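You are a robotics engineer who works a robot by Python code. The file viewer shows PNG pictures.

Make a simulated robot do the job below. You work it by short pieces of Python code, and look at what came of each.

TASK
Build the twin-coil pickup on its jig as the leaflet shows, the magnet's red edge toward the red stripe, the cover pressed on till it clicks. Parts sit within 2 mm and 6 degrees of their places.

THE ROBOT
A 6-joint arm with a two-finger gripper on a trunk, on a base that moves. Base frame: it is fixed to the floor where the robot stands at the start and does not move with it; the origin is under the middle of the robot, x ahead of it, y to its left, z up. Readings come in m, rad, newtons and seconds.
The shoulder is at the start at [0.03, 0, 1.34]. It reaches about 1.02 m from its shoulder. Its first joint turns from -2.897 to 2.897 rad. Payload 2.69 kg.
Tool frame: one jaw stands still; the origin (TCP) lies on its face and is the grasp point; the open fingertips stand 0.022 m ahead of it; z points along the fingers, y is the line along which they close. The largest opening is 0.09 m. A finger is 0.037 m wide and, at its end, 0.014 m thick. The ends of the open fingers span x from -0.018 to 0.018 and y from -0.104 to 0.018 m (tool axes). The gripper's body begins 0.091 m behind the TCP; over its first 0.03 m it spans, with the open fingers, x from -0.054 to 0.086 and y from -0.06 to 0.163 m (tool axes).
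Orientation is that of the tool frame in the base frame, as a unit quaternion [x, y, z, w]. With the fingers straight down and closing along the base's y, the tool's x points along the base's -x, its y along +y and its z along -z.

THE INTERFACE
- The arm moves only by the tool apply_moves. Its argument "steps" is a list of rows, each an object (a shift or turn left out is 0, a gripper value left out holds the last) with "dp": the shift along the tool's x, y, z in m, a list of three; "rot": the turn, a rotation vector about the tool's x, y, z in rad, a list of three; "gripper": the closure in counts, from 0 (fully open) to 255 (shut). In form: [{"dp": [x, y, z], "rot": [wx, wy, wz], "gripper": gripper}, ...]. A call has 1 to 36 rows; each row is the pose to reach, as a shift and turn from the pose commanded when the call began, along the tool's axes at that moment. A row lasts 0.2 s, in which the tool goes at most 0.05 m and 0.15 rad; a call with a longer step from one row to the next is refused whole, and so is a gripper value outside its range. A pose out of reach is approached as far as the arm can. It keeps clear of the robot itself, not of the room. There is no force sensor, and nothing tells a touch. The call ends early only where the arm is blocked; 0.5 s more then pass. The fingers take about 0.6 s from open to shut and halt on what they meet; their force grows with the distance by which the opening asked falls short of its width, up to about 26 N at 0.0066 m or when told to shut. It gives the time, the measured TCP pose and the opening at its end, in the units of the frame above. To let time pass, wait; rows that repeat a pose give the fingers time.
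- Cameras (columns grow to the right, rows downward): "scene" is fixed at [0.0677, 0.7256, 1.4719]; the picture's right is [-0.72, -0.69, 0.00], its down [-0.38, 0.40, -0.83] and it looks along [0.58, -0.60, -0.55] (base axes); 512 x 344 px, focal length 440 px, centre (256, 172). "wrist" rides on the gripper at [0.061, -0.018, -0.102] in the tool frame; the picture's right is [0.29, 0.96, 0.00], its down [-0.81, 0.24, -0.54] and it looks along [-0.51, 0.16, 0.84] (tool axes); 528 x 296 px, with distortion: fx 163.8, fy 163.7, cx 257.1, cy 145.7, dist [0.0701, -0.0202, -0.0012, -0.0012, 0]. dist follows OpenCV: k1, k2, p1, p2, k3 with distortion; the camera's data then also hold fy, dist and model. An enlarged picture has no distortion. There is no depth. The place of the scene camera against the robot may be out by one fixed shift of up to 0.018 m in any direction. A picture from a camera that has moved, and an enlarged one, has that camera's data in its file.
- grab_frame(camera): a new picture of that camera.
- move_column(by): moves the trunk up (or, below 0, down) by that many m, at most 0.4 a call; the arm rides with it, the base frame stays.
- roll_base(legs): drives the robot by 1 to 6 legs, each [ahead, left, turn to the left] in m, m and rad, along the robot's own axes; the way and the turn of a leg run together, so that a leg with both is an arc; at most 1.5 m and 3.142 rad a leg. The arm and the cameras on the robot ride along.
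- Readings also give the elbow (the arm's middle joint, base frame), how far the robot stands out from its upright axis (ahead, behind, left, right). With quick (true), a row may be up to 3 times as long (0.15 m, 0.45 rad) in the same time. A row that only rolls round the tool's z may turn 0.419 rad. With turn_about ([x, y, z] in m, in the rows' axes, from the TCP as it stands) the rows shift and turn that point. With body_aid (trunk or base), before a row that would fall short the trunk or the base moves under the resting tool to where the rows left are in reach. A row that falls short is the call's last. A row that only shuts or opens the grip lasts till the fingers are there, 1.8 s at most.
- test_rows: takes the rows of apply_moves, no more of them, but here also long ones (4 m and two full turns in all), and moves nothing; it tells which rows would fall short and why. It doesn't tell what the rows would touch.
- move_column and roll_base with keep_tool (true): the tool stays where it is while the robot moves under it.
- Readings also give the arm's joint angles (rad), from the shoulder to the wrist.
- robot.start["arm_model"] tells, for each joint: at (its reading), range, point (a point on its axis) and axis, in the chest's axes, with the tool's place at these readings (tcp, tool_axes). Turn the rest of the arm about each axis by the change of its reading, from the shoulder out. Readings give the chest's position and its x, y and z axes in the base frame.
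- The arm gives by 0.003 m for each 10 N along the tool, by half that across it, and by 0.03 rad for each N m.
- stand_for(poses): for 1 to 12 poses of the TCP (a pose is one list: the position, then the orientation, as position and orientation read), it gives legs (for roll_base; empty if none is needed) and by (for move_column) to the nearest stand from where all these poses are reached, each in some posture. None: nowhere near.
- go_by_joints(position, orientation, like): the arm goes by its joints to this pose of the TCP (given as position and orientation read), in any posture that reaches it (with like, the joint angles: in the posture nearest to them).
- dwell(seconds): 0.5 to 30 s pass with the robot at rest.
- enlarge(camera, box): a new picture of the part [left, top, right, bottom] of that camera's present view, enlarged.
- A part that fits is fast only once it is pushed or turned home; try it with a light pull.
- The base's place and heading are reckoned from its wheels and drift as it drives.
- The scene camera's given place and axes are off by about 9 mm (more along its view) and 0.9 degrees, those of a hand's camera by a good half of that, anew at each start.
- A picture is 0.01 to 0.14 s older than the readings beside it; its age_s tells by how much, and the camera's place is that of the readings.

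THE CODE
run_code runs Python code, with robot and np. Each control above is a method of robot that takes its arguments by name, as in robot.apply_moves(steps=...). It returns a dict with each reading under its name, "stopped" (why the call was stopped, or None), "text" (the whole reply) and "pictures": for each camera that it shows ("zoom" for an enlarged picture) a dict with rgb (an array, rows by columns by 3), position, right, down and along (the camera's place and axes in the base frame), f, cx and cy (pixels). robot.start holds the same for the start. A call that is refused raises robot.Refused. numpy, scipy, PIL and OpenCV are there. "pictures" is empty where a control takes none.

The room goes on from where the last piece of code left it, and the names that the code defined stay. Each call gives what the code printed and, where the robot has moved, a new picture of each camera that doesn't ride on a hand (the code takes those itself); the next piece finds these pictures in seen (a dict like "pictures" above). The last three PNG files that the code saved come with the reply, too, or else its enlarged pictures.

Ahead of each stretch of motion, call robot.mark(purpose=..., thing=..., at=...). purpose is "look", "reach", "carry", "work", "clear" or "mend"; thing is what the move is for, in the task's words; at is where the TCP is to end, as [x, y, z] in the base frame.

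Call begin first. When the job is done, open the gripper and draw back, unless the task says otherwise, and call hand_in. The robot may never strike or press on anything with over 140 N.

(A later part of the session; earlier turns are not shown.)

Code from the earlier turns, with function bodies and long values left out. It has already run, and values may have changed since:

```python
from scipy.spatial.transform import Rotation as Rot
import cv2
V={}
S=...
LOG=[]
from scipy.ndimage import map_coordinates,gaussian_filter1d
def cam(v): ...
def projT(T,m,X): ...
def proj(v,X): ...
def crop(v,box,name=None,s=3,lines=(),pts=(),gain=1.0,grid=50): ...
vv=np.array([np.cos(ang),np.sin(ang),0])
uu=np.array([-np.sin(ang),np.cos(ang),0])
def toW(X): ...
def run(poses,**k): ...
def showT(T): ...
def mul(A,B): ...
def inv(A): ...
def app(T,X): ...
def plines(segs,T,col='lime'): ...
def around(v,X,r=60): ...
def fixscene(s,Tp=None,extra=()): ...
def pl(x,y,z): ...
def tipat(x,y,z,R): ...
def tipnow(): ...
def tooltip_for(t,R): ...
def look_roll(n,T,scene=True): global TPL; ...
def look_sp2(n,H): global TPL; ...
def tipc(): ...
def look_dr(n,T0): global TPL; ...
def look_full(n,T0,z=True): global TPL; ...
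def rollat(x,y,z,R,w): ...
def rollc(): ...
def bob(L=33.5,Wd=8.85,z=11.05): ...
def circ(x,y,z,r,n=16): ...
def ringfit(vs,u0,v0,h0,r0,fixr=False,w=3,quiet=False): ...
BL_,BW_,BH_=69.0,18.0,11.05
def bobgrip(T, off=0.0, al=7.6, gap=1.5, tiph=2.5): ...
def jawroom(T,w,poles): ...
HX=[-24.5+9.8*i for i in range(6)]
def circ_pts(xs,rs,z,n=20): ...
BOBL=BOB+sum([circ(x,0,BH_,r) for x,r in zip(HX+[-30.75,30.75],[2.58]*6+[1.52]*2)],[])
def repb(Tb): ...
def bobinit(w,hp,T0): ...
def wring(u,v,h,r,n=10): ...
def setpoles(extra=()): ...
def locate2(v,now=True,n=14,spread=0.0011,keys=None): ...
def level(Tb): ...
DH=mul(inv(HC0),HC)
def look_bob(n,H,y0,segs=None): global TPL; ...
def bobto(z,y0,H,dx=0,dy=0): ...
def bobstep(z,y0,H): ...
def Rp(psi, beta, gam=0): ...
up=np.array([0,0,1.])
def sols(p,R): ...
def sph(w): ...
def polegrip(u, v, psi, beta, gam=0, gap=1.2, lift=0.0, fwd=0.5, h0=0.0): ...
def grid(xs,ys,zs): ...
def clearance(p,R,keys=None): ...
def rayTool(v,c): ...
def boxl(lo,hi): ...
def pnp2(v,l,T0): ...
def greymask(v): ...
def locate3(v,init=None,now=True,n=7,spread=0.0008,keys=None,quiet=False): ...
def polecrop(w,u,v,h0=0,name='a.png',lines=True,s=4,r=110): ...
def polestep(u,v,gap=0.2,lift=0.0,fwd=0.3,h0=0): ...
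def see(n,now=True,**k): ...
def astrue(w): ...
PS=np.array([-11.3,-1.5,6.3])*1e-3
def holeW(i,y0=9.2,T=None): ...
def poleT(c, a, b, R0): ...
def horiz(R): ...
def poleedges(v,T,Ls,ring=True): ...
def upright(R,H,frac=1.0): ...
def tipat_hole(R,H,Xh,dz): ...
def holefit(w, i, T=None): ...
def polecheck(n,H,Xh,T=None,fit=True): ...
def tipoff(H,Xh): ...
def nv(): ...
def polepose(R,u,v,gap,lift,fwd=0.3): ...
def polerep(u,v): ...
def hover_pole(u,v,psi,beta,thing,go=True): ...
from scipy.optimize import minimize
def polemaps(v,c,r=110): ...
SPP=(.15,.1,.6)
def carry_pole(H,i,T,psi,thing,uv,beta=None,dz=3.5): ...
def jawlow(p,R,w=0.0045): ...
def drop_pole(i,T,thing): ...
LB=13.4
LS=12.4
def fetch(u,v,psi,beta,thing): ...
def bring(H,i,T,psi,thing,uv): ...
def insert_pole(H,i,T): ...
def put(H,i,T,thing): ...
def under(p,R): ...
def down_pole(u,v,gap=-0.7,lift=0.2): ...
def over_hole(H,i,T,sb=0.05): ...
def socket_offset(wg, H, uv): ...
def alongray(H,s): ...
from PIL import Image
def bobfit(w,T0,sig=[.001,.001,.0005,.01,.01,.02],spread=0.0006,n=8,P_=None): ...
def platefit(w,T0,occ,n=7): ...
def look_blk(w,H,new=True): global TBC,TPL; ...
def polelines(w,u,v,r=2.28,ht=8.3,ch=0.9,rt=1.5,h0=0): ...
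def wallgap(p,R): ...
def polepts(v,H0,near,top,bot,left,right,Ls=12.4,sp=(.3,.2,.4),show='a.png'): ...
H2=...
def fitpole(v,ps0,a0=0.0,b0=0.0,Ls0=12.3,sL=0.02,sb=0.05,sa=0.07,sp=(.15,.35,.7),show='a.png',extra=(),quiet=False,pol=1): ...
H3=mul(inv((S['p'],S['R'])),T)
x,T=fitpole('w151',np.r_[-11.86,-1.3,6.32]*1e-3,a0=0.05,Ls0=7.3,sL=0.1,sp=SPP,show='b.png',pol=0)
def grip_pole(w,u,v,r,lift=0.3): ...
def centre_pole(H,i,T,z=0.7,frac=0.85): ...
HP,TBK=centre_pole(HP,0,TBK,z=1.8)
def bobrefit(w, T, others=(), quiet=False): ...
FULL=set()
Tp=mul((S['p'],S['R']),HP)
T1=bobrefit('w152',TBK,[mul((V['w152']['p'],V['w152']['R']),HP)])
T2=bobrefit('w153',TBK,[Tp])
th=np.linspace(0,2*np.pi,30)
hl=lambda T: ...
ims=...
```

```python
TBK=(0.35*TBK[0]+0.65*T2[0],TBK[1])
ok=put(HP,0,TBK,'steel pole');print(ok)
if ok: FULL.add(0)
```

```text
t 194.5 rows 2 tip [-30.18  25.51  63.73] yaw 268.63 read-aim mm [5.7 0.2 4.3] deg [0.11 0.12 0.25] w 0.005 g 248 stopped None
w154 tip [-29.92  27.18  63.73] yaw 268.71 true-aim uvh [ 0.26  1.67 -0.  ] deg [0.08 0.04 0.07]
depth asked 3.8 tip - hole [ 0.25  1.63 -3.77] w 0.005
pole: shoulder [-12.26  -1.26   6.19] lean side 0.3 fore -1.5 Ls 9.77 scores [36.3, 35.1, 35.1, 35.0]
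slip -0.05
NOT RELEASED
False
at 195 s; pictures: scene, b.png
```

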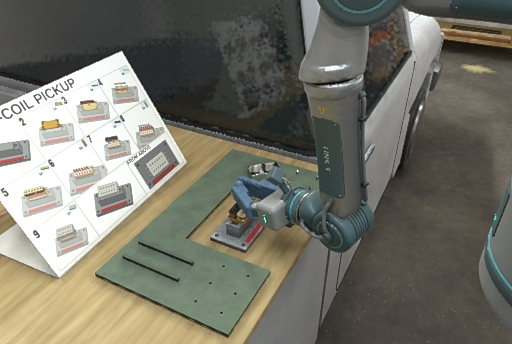

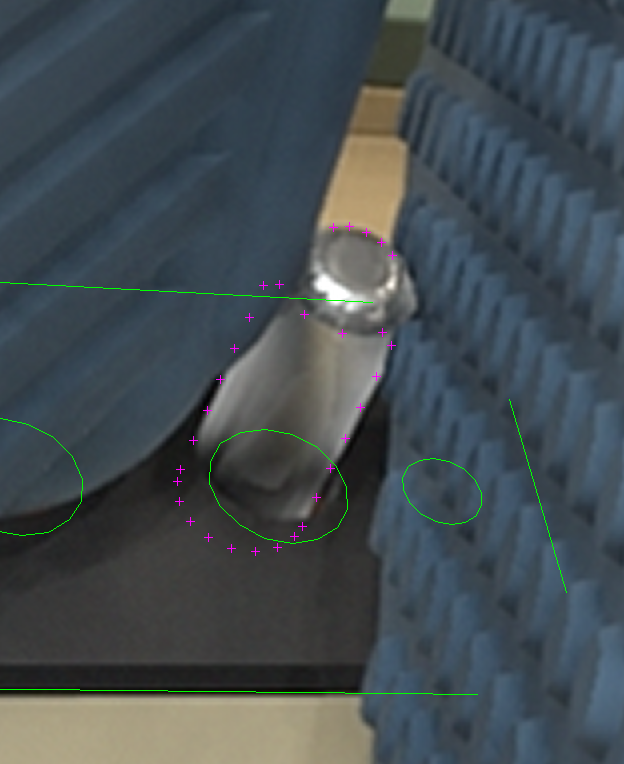

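```python
TBK=(TBK[0]+vv*0.0011+uu*0.0002,TBK[1])
w=drop_pole(0,TBK,'steel pole');FULL.add(0);TBK=bobrefit(w,TBK)
crop(w,around(w,np.array([holeW(0,T=TBK)]),90),'c.png',s=4,gain=2.0,grid=None,lines=hl(TBK))
```

```text
t 195.2 rows 1 tip [-30.18  25.51  63.73] yaw 268.63 read-aim mm [ 5.4 -0.3  4.3] deg [-0.05  0.13  0.26] w 0.0099 g 228 stopped None
w155 tip [-30.05  26.32  63.42] yaw 268.70 true-aim uvh [ 0.14  0.81 -0.31] deg [ 0.16 -0.01  0.05]
bobbin moved [ 0.24 -0.12] pts 24 contrast 0.31
at 195 s; pictures: scene, c.png
```

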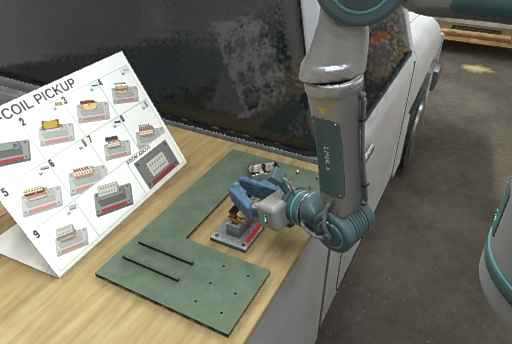

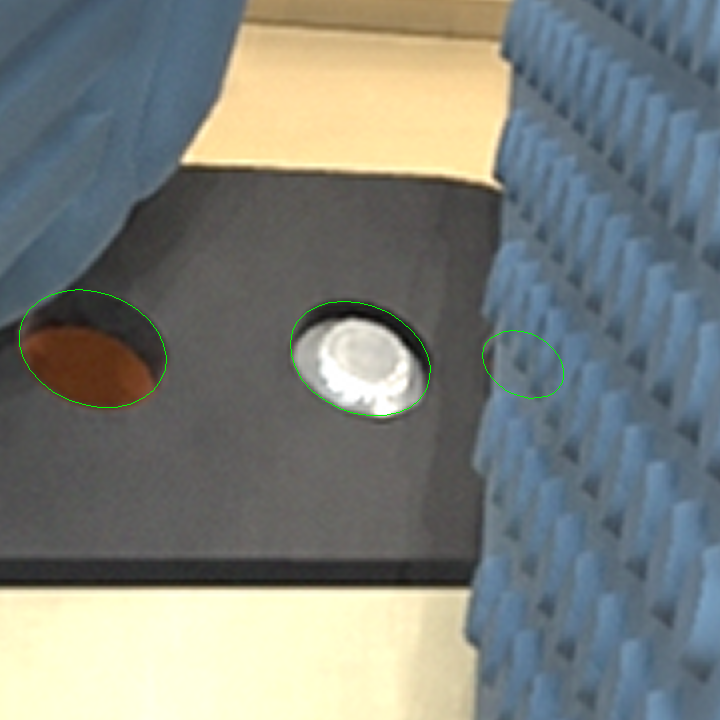

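```python
def hover2(u,v,psi,beta):
    ps=hover_pole(u,v,psi,beta,'steel pole',go=False);wg=min(wallgap(p,R) for p,R,g in ps);print('wall',wg);assert wg>14
    return hover_pole(u,v,psi,beta,'steel pole')
w=hover2(-170,-75,-23,80)
```

```text
min clearances {'fix': 3, 'mov': 2, 'body': 29, 'white': 75, 'cam': 127, 'wrist': 62} end {'fix': -3, 'mov': -3, 'body': 23, 'white': 905, 'cam': 138, 'wrist': 898}
every row is in reach
wall 66.4
min clearances {'fix': 3, 'mov': 2, 'body': 29, 'white': 75, 'cam': 127, 'wrist': 62} end {'fix': -3, 'mov': -3, 'body': 23, 'white': 905, 'cam': 138, 'wrist': 898}
every row is in reach
t 197.9 rows 8 tip [-180.38  -61.25   26.09] yaw 263.47 read-aim mm [ 4.4 -0.6  4.5] deg [0.1  0.4  0.01] w 0.0099 g 228 stopped None
   {'n': 693, 'inl': 671, 'med': 0.09, 'sd': array([0.06, 0.04, 0.04, 0.23, 0.25, 0.18])} vs reading [ 0.2 -5.3 -0.3 -0.4 -2.8 -0.7]
w156 tip [-181.01  -61.63   25.65] yaw 263.35 true-aim uvh [-0.63 -0.38 -0.44] deg [ 0.32  0.19 -0.12]
pole: {'gap': 3.08, 'fwd': 0.43, 'lift': 10.06, 'roll': 19.33, 'X': [-20.95, -4.86, 8.94]}
at 198 s; pictures: scene, a.png
```

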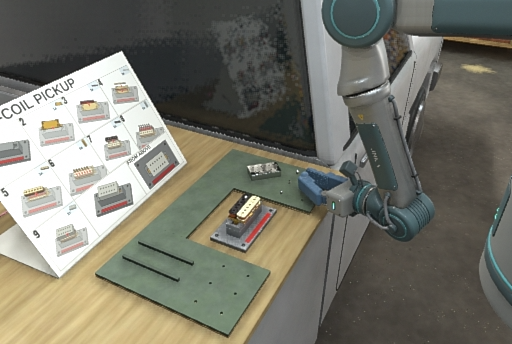

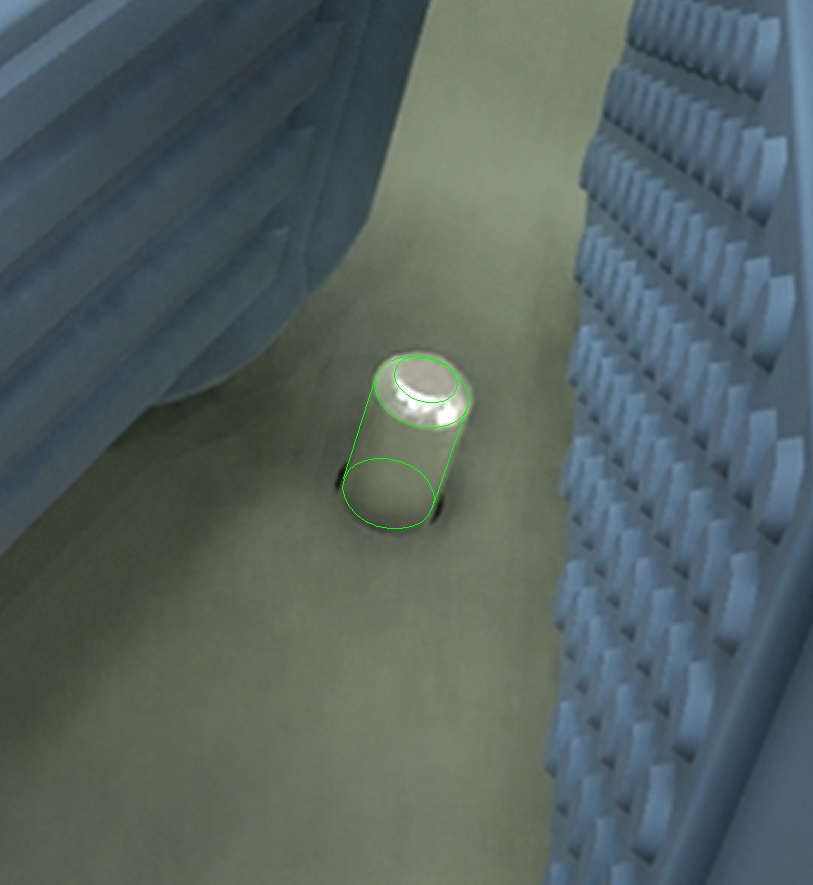

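```python
w,r=down_pole(-170,-75,gap=-0.5,lift=0.3)
assert abs(r['gap'])<1.8 and abs(r['fwd'])<2.2 and r['lift']<2.4
HP=grip_pole(w,-170,-75,r,lift=0.4);print(HP[0]*1e3,S['w'])
```

```text
t 198.8 rows 3 tip [-177.76  -60.1    15.89] yaw 263.35 read-aim mm [5.2 0.1 5.1] deg [ 0.   -0.13  0.13] w 0.0099 g 228 stopped None
w157 tip [-177.44  -59.36   17.  ] yaw 263.35 true-aim uvh [0.32 0.74 1.11] deg [-0.05 -0.05  0.  ]
pole: {'gap': -1.08, 'fwd': -0.27, 'lift': 1.41, 'roll': 10.65, 'X': [-12.54, -0.7, 6.69]}
t 199.7 rows 2 tip [-177.98  -60.21   15.99] yaw 263.35 read-aim mm [ 4.7 -0.8  3.6] deg [-0.13  0.11 -0.02] w 0.0047 g 248 stopped None
w158 tip [-177.68  -59.89   15.92] yaw 263.34 true-aim uvh [ 0.3   0.32 -0.07] deg [ 0.05 -0.11 -0.02]
pole: {'gap': -0.64, 'fwd': 0.12, 'lift': 0.33, 'roll': 9.55, 'X': [-11.41, -1.14, 6.88]}
pole: shoulder [-11.43  -1.41   6.96] lean side 0.4 fore -1.5 Ls 7.34 scores [35.2, 35.2, 35.2, 35.2]
[-11.4275  -1.4076   6.9583] 0.0047
at 200 s; pictures: scene, a.png, b.png
```

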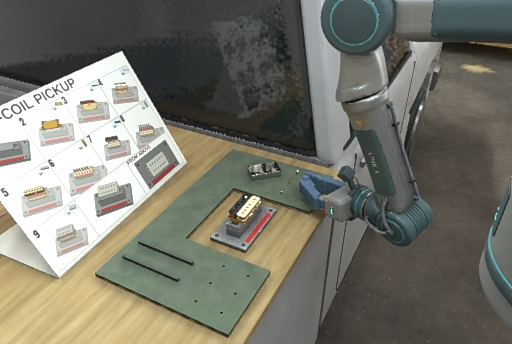

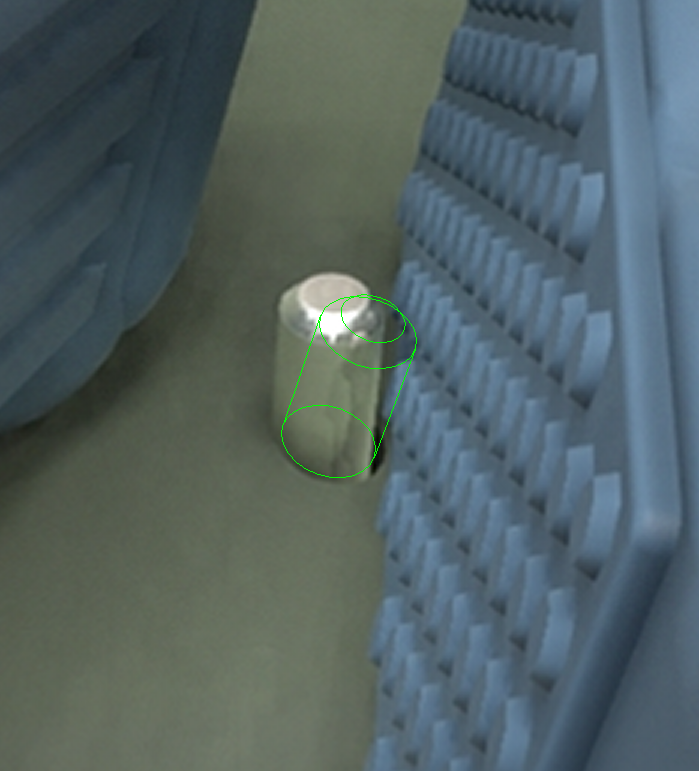

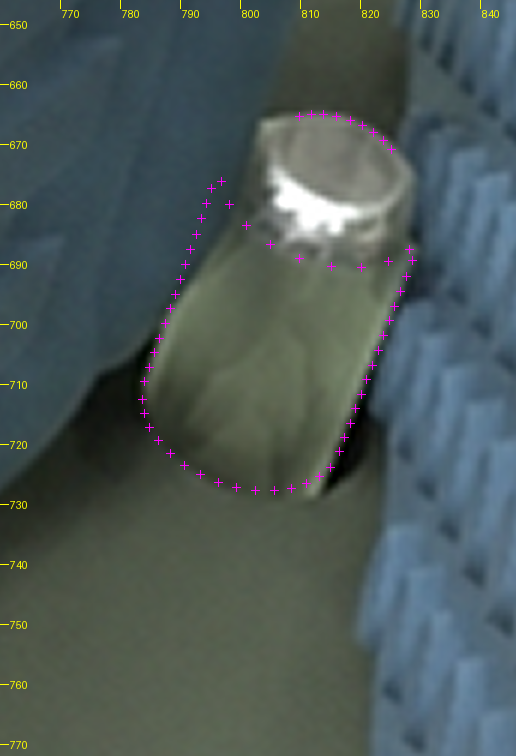

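```python
HP,TBK=carry_pole(HP,1,TBK,-18,'steel pole',(-170,-75),dz=4.2);d=tipoff(HP,holeW(1,T=TBK));print(d)
assert S['w']>0.003 and np.hypot(*d[:2])<4
```

```text
min clearances {'fix': 9, 'mov': 9, 'body': 30, 'white': 65, 'cam': 133, 'wrist': 58} end {'fix': 6, 'mov': 6, 'body': 27, 'white': 62, 'cam': 130, 'wrist': 55}
every row is in reach
t 202.1 rows 10 tip [-20.29  25.59  71.47] yaw 268.49 read-aim mm [ 3.1 -0.7  2.7] deg [ 0.03 -0.24  0.31] w 0.0041 g 248 stopped None
w159 tip [-20.25  25.26  70.72] yaw 268.63 true-aim uvh [ 0.05 -0.32 -0.75] deg [-0.38 -0.16  0.14]
pole: shoulder [-11.42  -1.27   6.98] lean side 2.5 fore -0.6 Ls 12.40 scores [48.9, 48.8, 48.8, 48.8]
bobbin moved [-0.31 -0.29] pts 40 contrast 0.28
tip - hole [0.76 0.01 3.34] lean [-2.6 -0.2] w 0.0041
[0.7638 0.0086 3.3403]
at 202 s; pictures: scene, a.png
```

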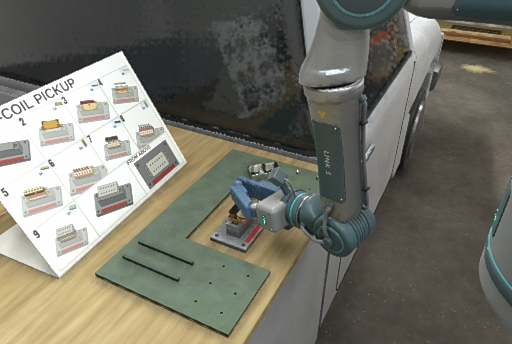

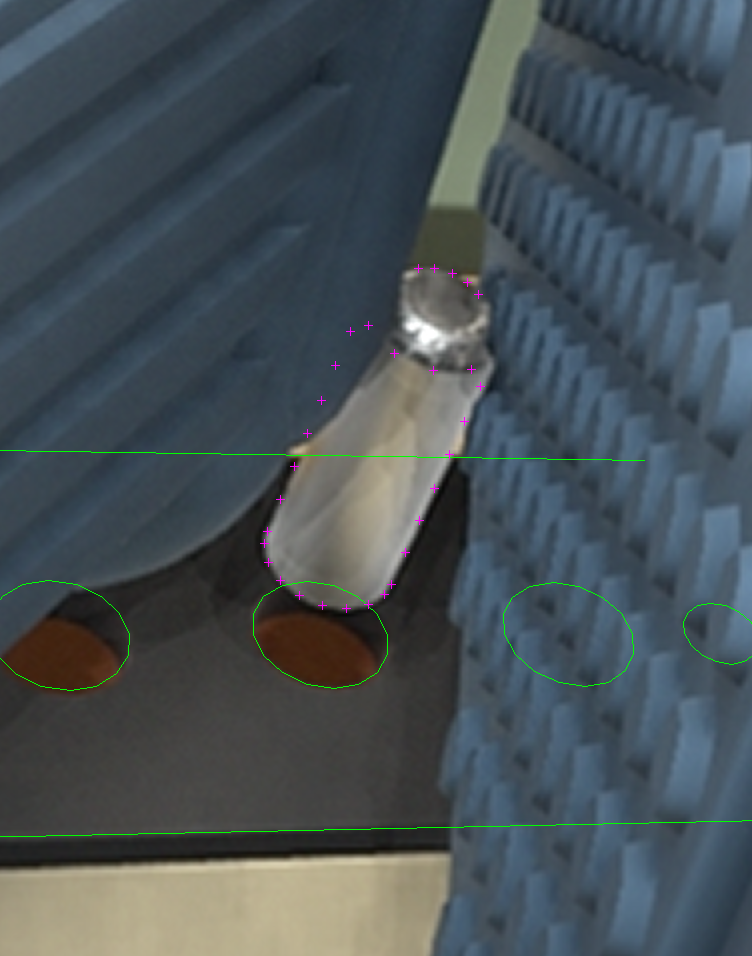

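```python
def bobrefit(w,T,others=(),quiet=False):
    # black bobbin: near rims of the empty holes, orange inside against grey outside
    m=V[w];a=cv2.GaussianBlur(m['rgb'].astype(np.float32),(0,0),0.8);ch=np.clip((a[...,0]-a[...,2])/(a[...,0]+a[...,2]+8),0,0.45);blue=cv2.dilate(((a[...,2]>1.2*a[...,0]+1)&(a[...,2]>a[...,1]*1.02)).astype(np.uint8),np.ones((7,7)))
    o=app(inv(T),cam(w)[0])*1e3;C=cam(w);Pi=[];Po=[];P0=[]
    for i,(x,r) in enumerate([(x,2.6) for x in HX]+[(30.75,1.55),(-30.75,1.55)]):
        if i in FULL: continue
        a0=np.arctan2(o[1],o[0]-x);A=a0+np.linspace(-1.35,1.35,24 if r>2 else 10)
        for L,rr in((Pi,r-0.22),(Po,r+0.22),(P0,r)): L+=list(np.c_[x+rr*np.cos(A),rr*np.sin(A),np.full(len(A),BH_)]*1e-3)
    Pi,Po,P0=map(np.array,(Pi,Po,P0));q=proj(w,app(T,P0));k=map_coordinates(blue,[q[:,1],q[:,0]],order=0)==0
    for Tp in others:
        a_,b=proj(w,app(Tp,np.array([[0,0,0],[0,0,-0.0125]])));t=np.clip((q-a_)@(b-a_)/((b-a_)@(b-a_)),0,1);k&=np.linalg.norm(q-a_-t[:,None]*(b-a_),axis=1)>19
    if k.sum()<10: print('too few rim points');return T
    c=app(T,P0[k].mean(0))
    def mk(d): Rz=Rot.from_rotvec([0,0,np.radians(d[2])]).as_matrix();return c+Rz@(T[0]-c)+(d[0]*uu+d[1]*vv)*1e-3,Rz@T[1]
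    def val(P,d): q=projT(C,m,app(mk(d),P[k]));return map_coordinates(ch,[q[:,1]-0.5,q[:,0]-0.5],order=1)
    f=lambda d:-(val(Pi,d)-val(Po,d)).sum()+0.15*(d[:2]**2).sum()+0.25*d[2]**2
    G=np.array([(x,y,0) for x in np.arange(-1.2,1.21,.2) for y in np.arange(-1.4,1.41,.2)]);g=G[np.argmin([f(g) for g in G])]
    d=minimize(f,g,method='Nelder-Mead',options=dict(xatol=0.01,fatol=1e-3,initial_simplex=g+np.array([[0,0,0],[.1,0,0],[0,.1,0],[0,0,.3]]))).x
    print('bobbin moved',np.round(d,2),'pts',int(k.sum()),'contrast %.2f'%(-f(d)/k.sum()));d[0]-=0.05
    return mk(d)
def put(H,i,T,thing):
    w,d,slip=insert_pole(H,i,T)
    if d[2]<-2.4 and np.hypot(*d[:2])<1.8 and abs(slip)<0.9: drop_pole(i,T,thing);FULL.add(i);return True
    print('NOT RELEASED');return False
TBK=bobrefit('w159',TBK,[mul((S['p'],S['R']),HP)])
HP,TBK=centre_pole(HP,1,TBK,z=1.2);d=tipoff(HP,holeW(1,T=TBK));print(d)
if np.hypot(*d[:2])<0.65: print(put(HP,1,TBK,'steel pole'))
```

```text
bobbin moved [-0.01 -0.    0.81] pts 41 contrast 0.29
t 202.8 rows 1 tip [-20.2   25.39  68.77] yaw 268.62 read-aim mm [ 3.1 -0.3  2.7] deg [0.29 0.3  0.18] w 0.0041 g 248 stopped None
w160 tip [-19.62  24.75  68.31] yaw 268.65 true-aim uvh [ 0.58 -0.65 -0.46] deg [0.18 0.33 0.02]
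pole: shoulder [-11.42  -1.16   7.  ] lean side 1.3 fore 0.2 Ls 12.40 scores [40.4, 40.4, 40.4, 40.3]
bobbin moved [ 0.22 -0.03  0.02] pts 20 contrast 0.28
tip - hole [ 0.51 -0.54  0.83] lean [-1.1 -0.5] w 0.0041
[ 0.514  -0.5408  0.8339]
at 203 s; pictures: scene, a.png
```

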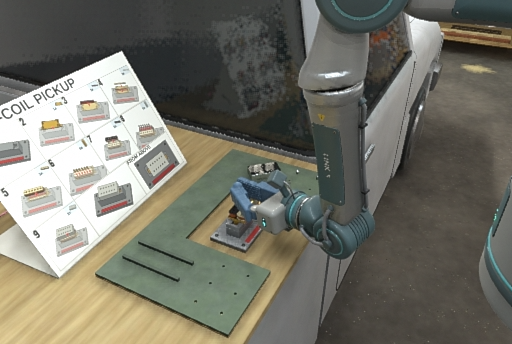

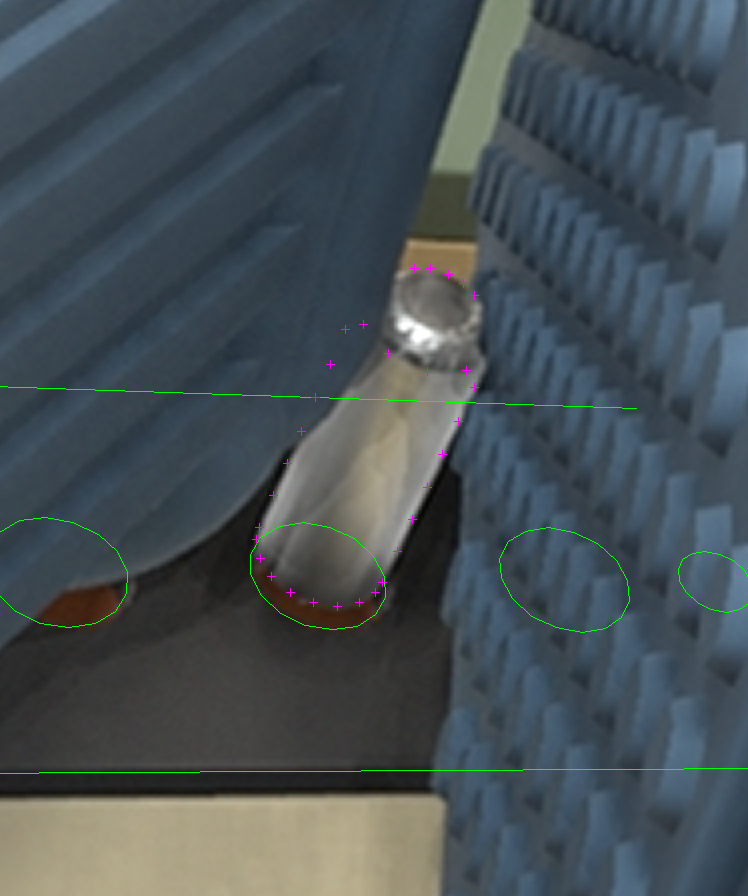

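```python
TBK=(TBK[0]-uu*0.0001,TBK[1])
print(put(HP,1,TBK,'steel pole'))
```

```text
t 203.4 rows 2 tip [-20.24  25.29  63.68] yaw 268.65 read-aim mm [ 5.7 -1.7  7.4] deg [ 0.18 -0.13  0.15] w 0.0041 g 248 stopped None
w161 tip [-20.04  26.79  67.25] yaw 268.63 true-aim uvh [0.2  1.5  3.57] deg [-0.25  0.03 -0.02]
depth asked 3.8 tip - hole [ 0.22  1.6  -0.29] w 0.0041
pole: shoulder [-11.39  -1.15   7.01] lean side 0.9 fore 1.4 Ls 12.79 scores [42.4, 42.4, 42.4, 41.6]
slip 0.03
NOT RELEASED
False
at 203 s; pictures: scene, b.png
```

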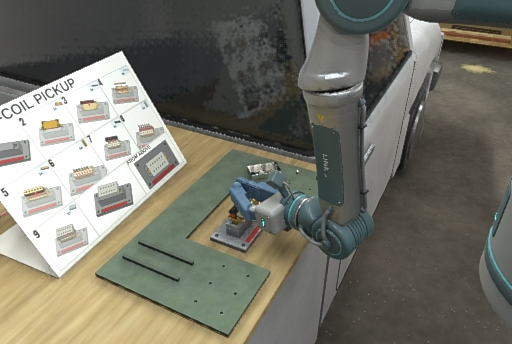

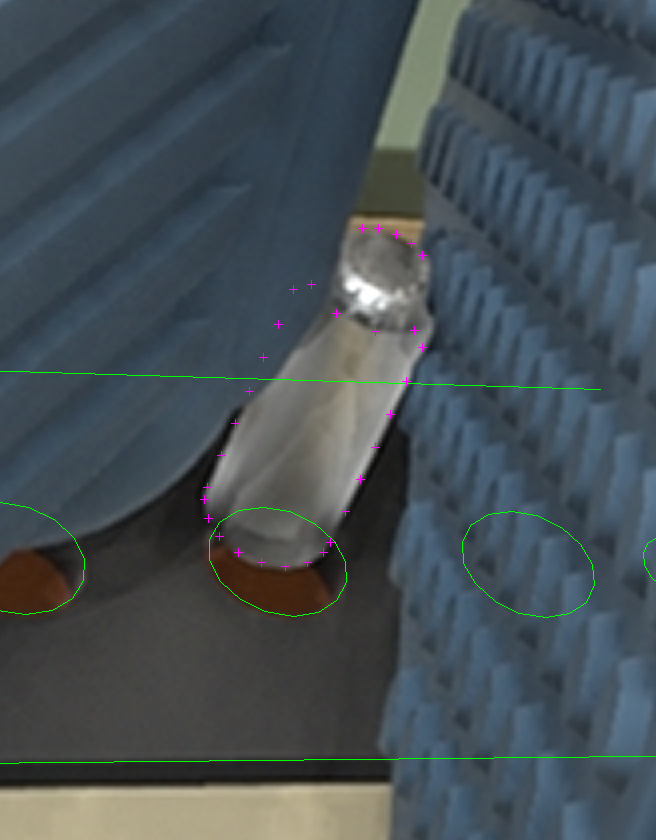

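```python
ks=[k for k in V if k[0]=='w' and k[1:].isdigit() and int(k[1:])>=86 and 'p_aim' in V[k]]
E=np.zeros(3);rows=[];tl=np.array([l[0] for l in LOG])
prev=None
for k in ks:
    m=V[k];d=(m['p']+m['R']@PS)-(m['p_aim']+m['R_aim']@PS);d=np.array([d@uu,d@vv,d[2]])*1e3
    j=int(np.argmin([np.linalg.norm(l[1]-m['p_aim'])+np.linalg.norm(l[2]-m['R_aim'])*0.1+ (0 if abs(l[4]-m['w'])<1e-5 else 1) for l in LOG]))
    rows.append((k,LOG[j][0],d,toW(m['p']+m['R']@PS),j))
for r_ in rows: print(r_[0],r_[1],np.round(r_[2],2),np.round(r_[3]),r_[4])
```

```text
Traceback (most recent call last):
  File "code244", line 6, in <module>
    j=int(np.argmin([np.linalg.norm(l[1]-m['p_aim'])+np.linalg.norm(l[2]-m['R_aim'])*0.1+ (0 if abs(l[4]-m['w'])<1e-5 else 1) for l in LOG]))
                                                                                                    ~^^^
IndexError: tuple index out of range
at 203 s; pictures: none, as the robot has not moved
```

```python
L5=[l for l in LOG if len(l)==5];rows=[]
for k in ks:
    m=V[k];d=(m['p']+m['R']@PS)-(m['p_aim']+m['R_aim']@PS);d=np.array([d@uu,d@vv,d[2]])*1e3
    e=[np.linalg.norm(l[1]-m['p_aim'])+np.linalg.norm(l[2]-m['R_aim'])*0.1+(0 if abs(l[4]-m['w'])<1e-5 else 1) for l in L5];j=int(np.argmin(e))
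    rows.append((k,L5[j][0],d,toW(m['p']+m['R']@PS),j,e[j]))
for r_ in rows: print(r_[0],r_[1],np.round(r_[2],2),np.round(r_[3]),r_[4],round(r_[5],4))
```

```text
w87 114.3 [1.91 1.69 1.58] [216. -74.  23.] 80 0.0
w88 115.2 [-0.46  0.17  0.4 ] [213. -76.   9.] 81 0.0
w89 115.7 [-0.85  0.91  0.9 ] [214. -75.   8.] 82 0.0
w90 116.7 [-0.31  0.69  0.15] [214. -75.   7.] 83 0.0
w91 117.4 [-0.41  0.64 -1.36] [214. -75.  10.] 84 0.0
w92 120.2 [-0.06 -0.6   1.08] [ 25. -11.  67.] 85 0.0
w93 121.0 [ 0.48 -0.23  0.07] [ 26. -10.  60.] 86 0.0
w94 121.8 [-0.26 -0.45  0.31] [ 25. -11.  56.] 87 0.0
w95 122.5 [ 0.16  0.4  -0.91] [ 25. -10.  55.] 88 0.0
w96 124.5 [-0.67  0.31  1.28] [167. -76.  19.] 89 0.0
w97 125.4 [-0.52 -0.87  0.01] [170. -77.   8.] 90 0.0
w98 126.3 [ 0.18  0.22 -0.38] [170. -76.   7.] 91 0.0
w99 128.8 [ 1.22 -0.54 -2.12] [ 16. -12.  60.] 92 0.0
w100 129.5 [0.17 1.01 4.09] [ 15. -10.  59.] 93 0.0
w101 130.2 [-0.02  1.26  0.95] [ 15. -10.  61.] 94 0.0
w102 130.9 [-0.27  0.07  0.49] [ 15. -12.  60.] 95 0.0
w103 131.3 [ 0.27  0.03 -0.48] [ 15. -12.  54.] 96 0.0
w104 132.1 [-0.08 -0.73 -0.79] [ 15. -12.  54.] 97 0.0
w105 133.9 [1.06 0.24 0.6 ] [124. -76.  18.] 98 0.0
w106 134.8 [-1.07  0.14  0.32] [124. -76.   8.] 99 0.0
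w107 135.7 [ 0.05  0.34 -0.29] [125. -75.   7.] 100 0.0
w108 137.8 [ 0.05 -0.34  0.04] [  5. -11.  63.] 101 0.0
w109 138.5 [-0.07  0.44 -0.49] [  5. -10.  59.] 102 0.0
w110 139.3 [-0.65 -0.12  0.64] [  5. -11.  56.] 103 0.0
w111 140.2 [-0.92 -0.53  0.2 ] [  4. -12.  56.] 104 0.0
w112 142.6 [0.25 1.93 0.75] [213. -24.  20.] 105 0.0
w113 143.4 [ 0.25 -0.91  0.28] [216. -27.   9.] 106 0.0
w114 144.4 [0.32 0.47 0.24] [215. -25.   9.] 107 0.0
w115 145.2 [-0.13  0.66 -1.7 ] [215. -25.  12.] 108 0.0
w116 147.6 [-0.22  0.02  0.83] [ -4. -12.  67.] 109 0.0
w117 148.1 [0.31 0.12 0.59] [ -4. -12.  62.] 110 0.0
w118 148.9 [-0.63 -0.45 -0.62] [ -6. -12.  56.] 111 0.0
w119 149.5 [ 0.08 -0.34 -0.9 ] [ -5. -12.  56.] 112 0.0
w120 151.6 [ 1.02  1.13 -0.17] [169. -25.  19.] 113 0.0
w121 152.5 [ 0.04 -0.2   0.76] [171. -26.  10.] 114 0.0
w122 153.6 [ 0.31 -0.3   0.3 ] [170. -26.   9.] 115 0.0
w123 155.8 [0.27 1.41 0.22] [-14. -10.  65.] 116 0.0
w124 156.6 [-0.71 -0.73 -0.38] [-15. -12.  61.] 117 0.0
w125 156.9 [-0.99 -0.81 -0.63] [-15. -12.  61.] 118 0.0
w126 157.4 [ 0.19  0.5  -0.41] [-15. -12.  62.] 119 0.0
w127 158.1 [-0.15 -0.03  3.06] [-15. -12.  60.] 120 0.0
w128 158.6 [-0.34  0.04 -0.13] [-15. -12.  60.] 121 0.0
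w129 159.2 [ 0.09 -0.95  1.13] [-14. -13.  58.] 122 0.0
w130 159.9 [ 0.22 -0.58  1.16] [-14. -13.  58.] 123 0.0
w131 160.8 [ 0.29 -0.25  0.46] [-14. -12.  57.] 124 0.0
w132 162.6 [-0.88  0.42  0.19] [122. -26.  20.] 125 0.0
w133 163.5 [ 0.25 -0.98  0.7 ] [126. -27.   9.] 126 0.0
w134 164.4 [0.51 0.24 0.2 ] [126. -26.   9.] 127 0.0
w135 166.8 [ 0.95  1.12 -1.43] [-23. -10.  64.] 128 0.0
w136 167.5 [-0.15  0.21  0.7 ] [-24. -11.  63.] 129 0.0
w137 168.1 [-0.06 -0.77  0.19] [-24. -12.  57.] 130 0.0
w138 168.7 [ 0.17 -0.34  0.22] [-24. -11.  57.] 131 0.0
w139 175.3 [-0.93 -1.62 -0.4 ] [ -8. 153.  49.] 132 0.0
w140 176.3 [ 0.96 -0.79 -0.62] [ -7. 153.  21.] 133 0.0
w141 177.1 [-0.59  0.12 -0.54] [-10. 154.  20.] 134 0.0
w142 179.0 [-0.64 -0.69  0.81] [30. 27. 63.] 135 0.0
w143 179.5 [-0.25  0.94  0.15] [31. 26. 60.] 136 0.0
w144 180.0 [ 0.68  0.6  -0.08] [32. 26. 59.] 137 0.0
w145 180.6 [ 0.2  -0.45  0.79] [31. 25. 58.] 138 0.0
w146 181.1 [-0.22 -0.16 -0.1 ] [31. 25. 55.] 139 0.0
w147 182.0 [ 0.32  0.45 -1.24] [32. 25. 54.] 140 0.0
w149 188.8 [ 1.57  0.05 -0.06] [-126.  -77.   20.] 141 0.0
w150 189.8 [-1.19  0.73  1.32] [-126.  -75.    9.] 142 0.0
w151 190.7 [-0.46  0.56  0.42] [-125.  -75.    8.] 143 0.0
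w152 192.9 [ 1.18 -1.42 -0.35] [-23.   7.  64.] 144 0.0
w153 193.6 [-0.37 -0.38 -0.43] [-24.   9.  61.] 145 0.0
w154 194.5 [0.24 1.65 0.03] [-23.  11.  56.] 146 0.0
w155 195.2 [ 0.12  0.78 -0.27] [-24.  10.  56.] 147 0.0
w156 197.9 [-0.57 -0.41 -0.32] [-173.  -77.   17.] 148 0.0
w157 198.8 [0.31 0.75 1.08] [-169.  -75.    9.] 149 0.0
w158 199.7 [ 0.29  0.32 -0.07] [-169.  -75.    8.] 150 0.0
w159 202.1 [-0.02 -0.29 -0.88] [-13.   9.  63.] 151 0.0
w160 202.8 [ 0.62 -0.68 -0.37] [-13.   8.  60.] 152 0.0
w161 203.4 [0.21 1.54 3.51] [-14.  11.  59.] 153 0.0
at 203 s; pictures: none, as the robot has not moved
```

```python
robot.mark(purpose='mend',thing='steel pole',at=[float(x) for x in S['p']+up*0.0047])
run([(S['p']+up*0.0047-vv*0.0007,S['R'],None)]);HP,TBK=over_hole(HP,1,TBK)
```

```text
t 204.1 rows 1 tip [-20.24  24.59  68.38] yaw 268.65 read-aim mm [ 4.8 -1.8  4.5] deg [0.11 0.12 0.23] w 0.0041 g 248 stopped None
w162 tip [-20.17  26.7   68.37] yaw 268.70 true-aim uvh [ 0.07  2.11 -0.  ] deg [-0.    0.05  0.05]
pole: shoulder [-11.43  -1.27   7.07] lean side 1.2 fore -0.1 Ls 12.40 scores [45.8, 45.8, 45.8, 45.8]
bobbin moved [0.01 0.1  0.23] pts 40 contrast 0.29
tip - hole [0.18 1.32 0.88] lean [-1.1 -0.3] w 0.0041
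at 204 s; pictures: scene, a.png
```

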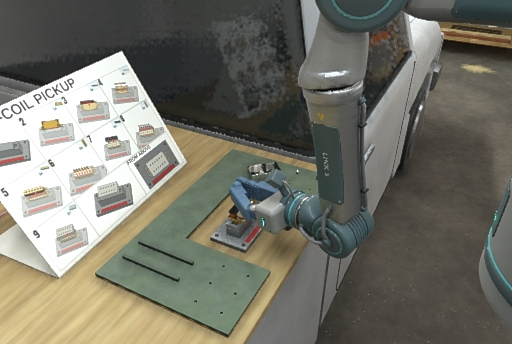

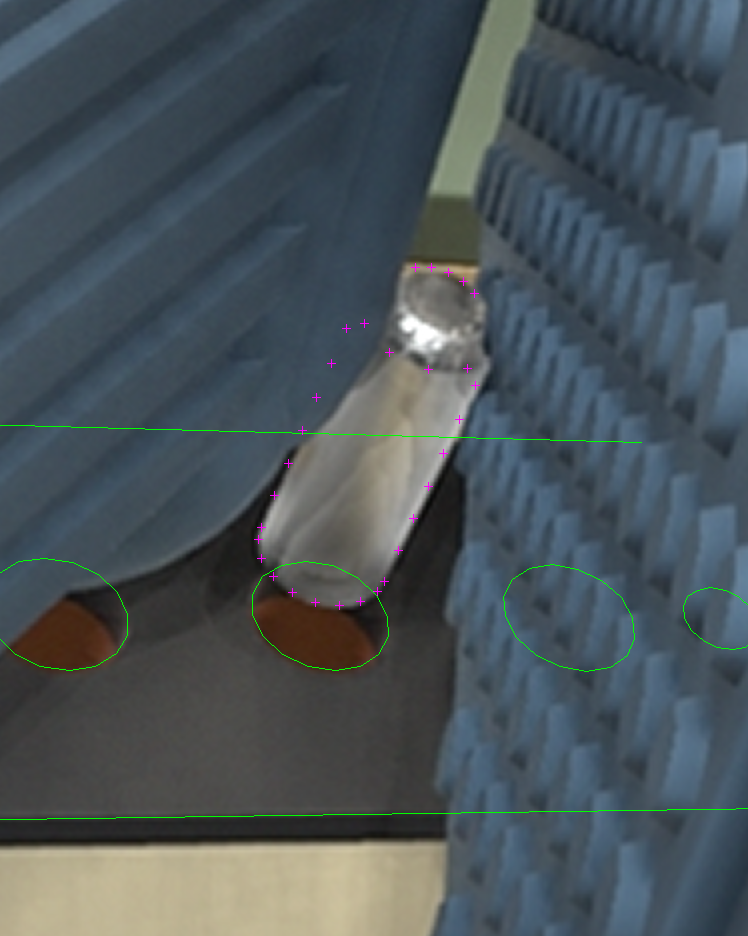

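```python
def insert_pole(H,i,T):
    Xh=holeW(i,T=T);R1=S['R'];d=tipoff(H,Xh)
    depth=min(3.8,(jawlow(tipat_hole(R1,H,Xh,0),R1,0.01)-Xh[2])*1e3-0.3)
    run([(tipat_hole(R1,H,Xh,-depth),R1,None)]);w=see(nv(),quiet=True,now=False);Tp=mul((V[w]['p'],V[w]['R']),H);d=toW(app(Tp,[0,0,-LB*1e-3]))-toW(Xh);print('depth asked %.1f'%depth,'tip - hole',np.round(d,2),'w',S['w'])
    crop(w,around(w,np.array([Tp[0],Xh]),70),'b.png',s=4,gain=1.6,grid=None,pts=poleedges(w,Tp,LS)[0][::2],lines=plines(BOBL,mul(T,inv(DH))))
    x,Tq=fitpole(w,np.r_[H[0][0],-0.0012,H[0][2]],Ls0=LB+d[2],sL=0.3,sp=(.5,.15,.3),sb=0.03,show=None);slip=x[0]-H[0][0]*1e3;print('slip %.2f'%slip)
    return w,d,slip
robot.mark(purpose='carry',thing='steel pole',at=[float(x) for x in S['p']-up*0.0045])
run([(S['p']-vv*0.00105-uu*0.00015-up*0.0001,S['R'],None)]);HP,TBK=over_hole(HP,1,TBK);d=tipoff(HP,holeW(1,T=TBK))
if np.hypot(*d[:2])<0.65: print(put(HP,1,TBK,'steel pole'))
```

```text
t 204.5 rows 1 tip [-20.32  25.65  68.27] yaw 268.70 read-aim mm [ 3.2 -0.5  5.7] deg [0.07 0.02 0.19] w 0.0041 g 248 stopped None
w163 tip [-20.27  25.53  69.23] yaw 268.68 true-aim uvh [ 0.04 -0.11  0.96] deg [-0.03  0.01 -0.02]
pole: shoulder [-11.43  -1.26   7.06] lean side 1.3 fore -0.2 Ls 12.40 scores [44.9, 44.9, 44.9, 44.9]
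bobbin moved [ 0.04 -0.02  0.04] pts 38 contrast 0.28
tip - hole [0.11 0.16 1.73] lean [-1.3 -0.2] w 0.0041
t 205.2 rows 1 tip [-20.39  25.38  63.71] yaw 268.68 read-aim mm [ 2.8 -0.3  5.1] deg [0.05 0.05 0.21] w 0.0041 g 248 stopped None
w164 tip [-20.2   24.52  63.84] yaw 268.65 true-aim uvh [ 0.18 -0.85  0.13] deg [-0.02 -0.02 -0.02]
depth asked 3.8 tip - hole [ 0.18 -0.84 -3.68] w 0.0041
pole: shoulder [-11.47  -1.23   7.07] lean side 1.1 fore -0.2 Ls 9.69 scores [32.2, 32.2, 32.2, 32.1]
slip -0.04
t 205.9 rows 1 tip [-20.39  25.38  63.71] yaw 268.68 read-aim mm [ 2.7 -0.5  5.2] deg [-0.04  0.21  0.13] w 0.0102 g 228 stopped None
w165 tip [-20.41  24.13  63.91] yaw 268.67 true-aim uvh [-0.03 -1.24  0.2 ] deg [ 0.06 -0.05 -0.02]
True
at 206 s; pictures: scene, a.png, b.png, c.png
```

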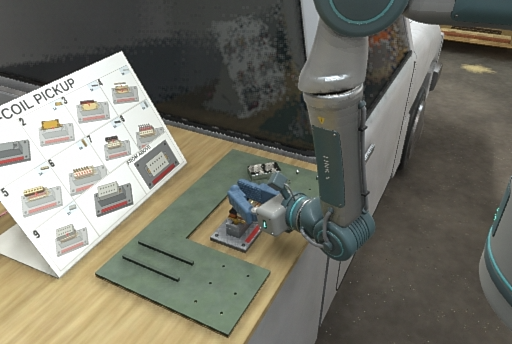

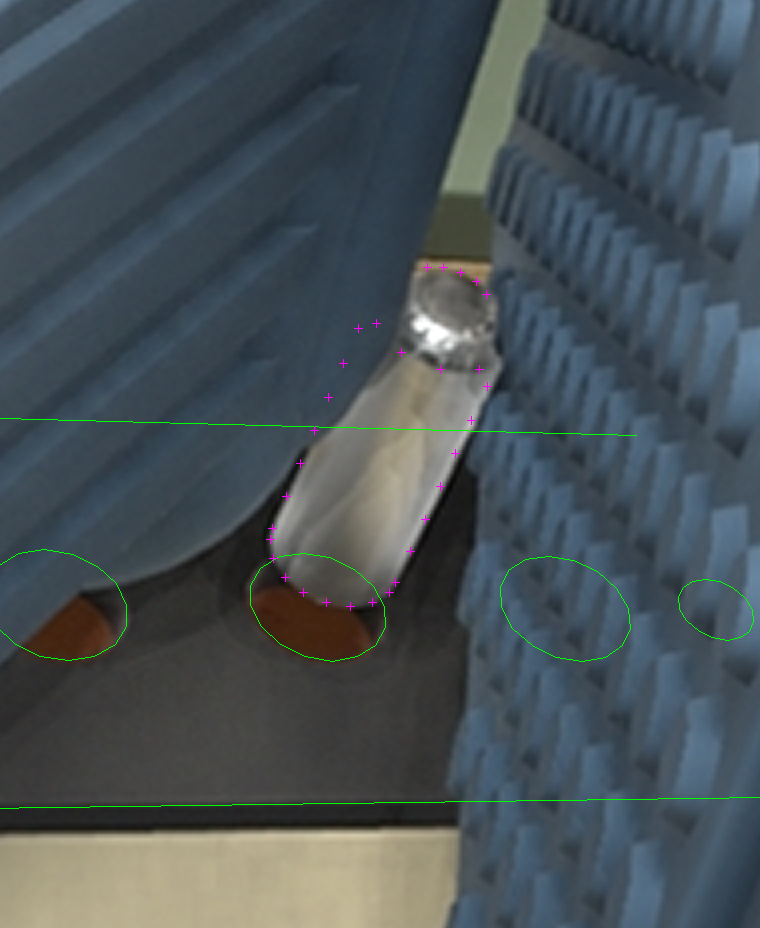

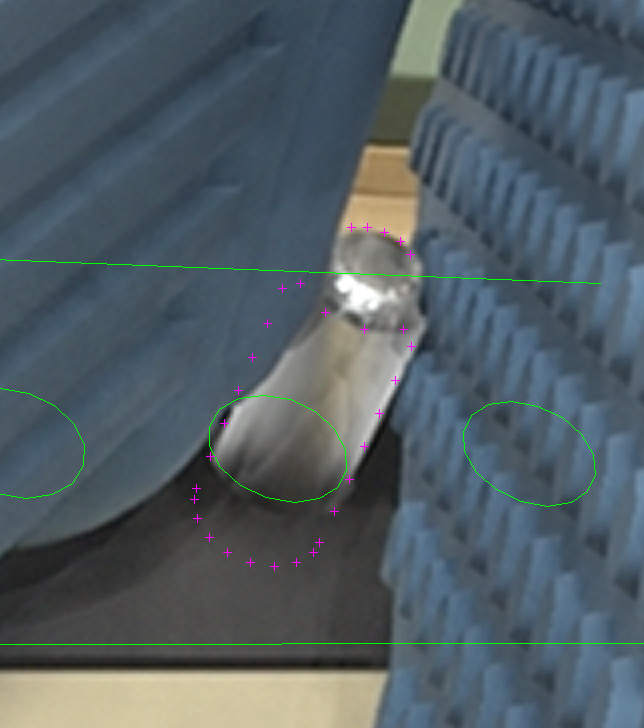

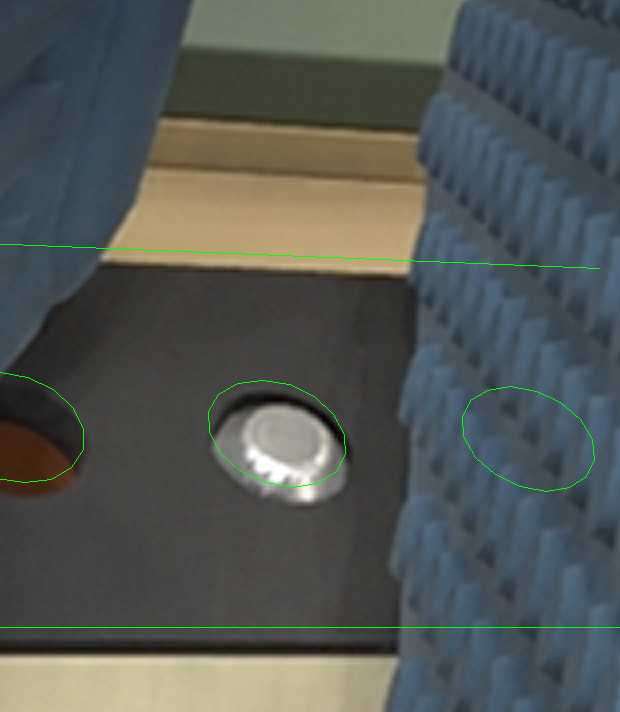

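```python
TBK=bobrefit('w165',TBK)
w=hover2(-215,-75,-28,80);print(S['r']['joint angles'])
```

```text
bobbin moved [ 0.02 -0.53  0.01] pts 22 contrast 0.32
min clearances {'fix': 2, 'mov': 2, 'body': 29, 'white': 70, 'cam': 109, 'wrist': 57} end {'fix': -3, 'mov': -3, 'body': 23, 'white': 905, 'cam': 103, 'wrist': 898}
every row is in reach
wall 56.5
min clearances {'fix': 2, 'mov': 2, 'body': 29, 'white': 70, 'cam': 109, 'wrist': 57} end {'fix': -3, 'mov': -3, 'body': 23, 'white': 905, 'cam': 103, 'wrist': 898}
every row is in reach
t 208.4 rows 10 tip [-226.53  -62.21   26.09] yaw 258.47 read-aim mm [ 3.7 -2.2  4.7] deg [-0.26 -0.19  0.39] w 0.0102 g 228 stopped None
   {'n': 362, 'inl': 358, 'med': 0.06, 'sd': array([0.09, 0.08, 0.11, 0.45, 0.43, 0.36])} vs reading [ 1.5 -4.7 -0.7  0.2 -2.1  0.6]
w166 tip [-227.27  -62.62   26.82] yaw 258.60 true-aim uvh [-0.74 -0.41  0.73] deg [-0.21 -0.38  0.13]
pole: {'gap': 3.36, 'fwd': 0.29, 'lift': 11.23, 'roll': 20.21, 'X': [-21.91, -5.14, 8.8]}
[-0.185, 1.532, 0.0, 2.039, -2.754, 1.803, 0.157]
at 208 s; pictures: scene, a.png
```

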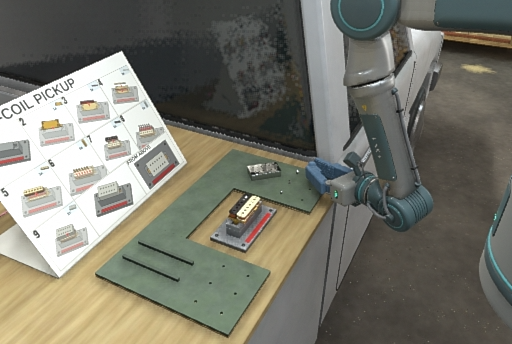

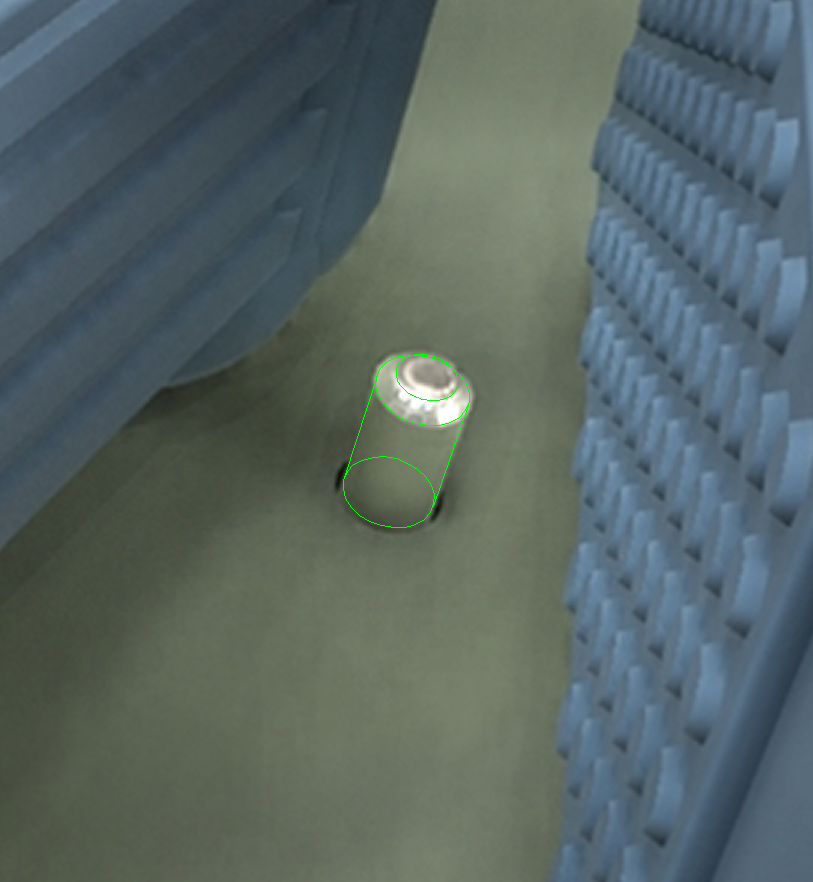

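```python
w,r=down_pole(-215,-75,gap=-0.1,lift=0.0)
assert abs(r['gap'])<1.8 and abs(r['fwd'])<2.2 and r['lift']<2.4
HP=grip_pole(w,-215,-75,r,lift=0.4);print(HP[0]*1e3,S['w'])
```

```text
t 209.1 rows 3 tip [-224.25  -61.04   15.58] yaw 258.60 read-aim mm [ 4.6 -1.   5.1] deg [ 0.09 -0.13  0.18] w 0.0096 g 228 stopped None
w167 tip [-224.37  -60.49   16.03] yaw 258.59 true-aim uvh [-0.13  0.55  0.44] deg [-0.12  0.03 -0.01]
pole: {'gap': -0.26, 'fwd': -0.25, 'lift': 0.44, 'roll': 9.41, 'X': [-11.35, -1.52, 6.46]}
t 210.1 rows 1 tip [-224.25  -61.04   15.58] yaw 258.60 read-aim mm [ 4.3 -1.   4.9] deg [0.15 0.44 0.18] w 0.0048 g 248 stopped None
w168 tip [-224.31  -60.88   15.73] yaw 258.54 true-aim uvh [-0.06  0.16  0.15] deg [ 0.15  0.37 -0.06]
pole: {'gap': -0.17, 'fwd': 0.17, 'lift': 0.14, 'roll': 9.27, 'X': [-11.11, -1.61, 6.86]}
pole: shoulder [-11.35  -1.46   6.19] lean side 1.8 fore 2.3 Ls 7.26 scores [33.1, 33.1, 33.1, 33.1]
[-11.3543  -1.4557   6.1932] 0.0048
at 210 s; pictures: scene, a.png, b.png
```

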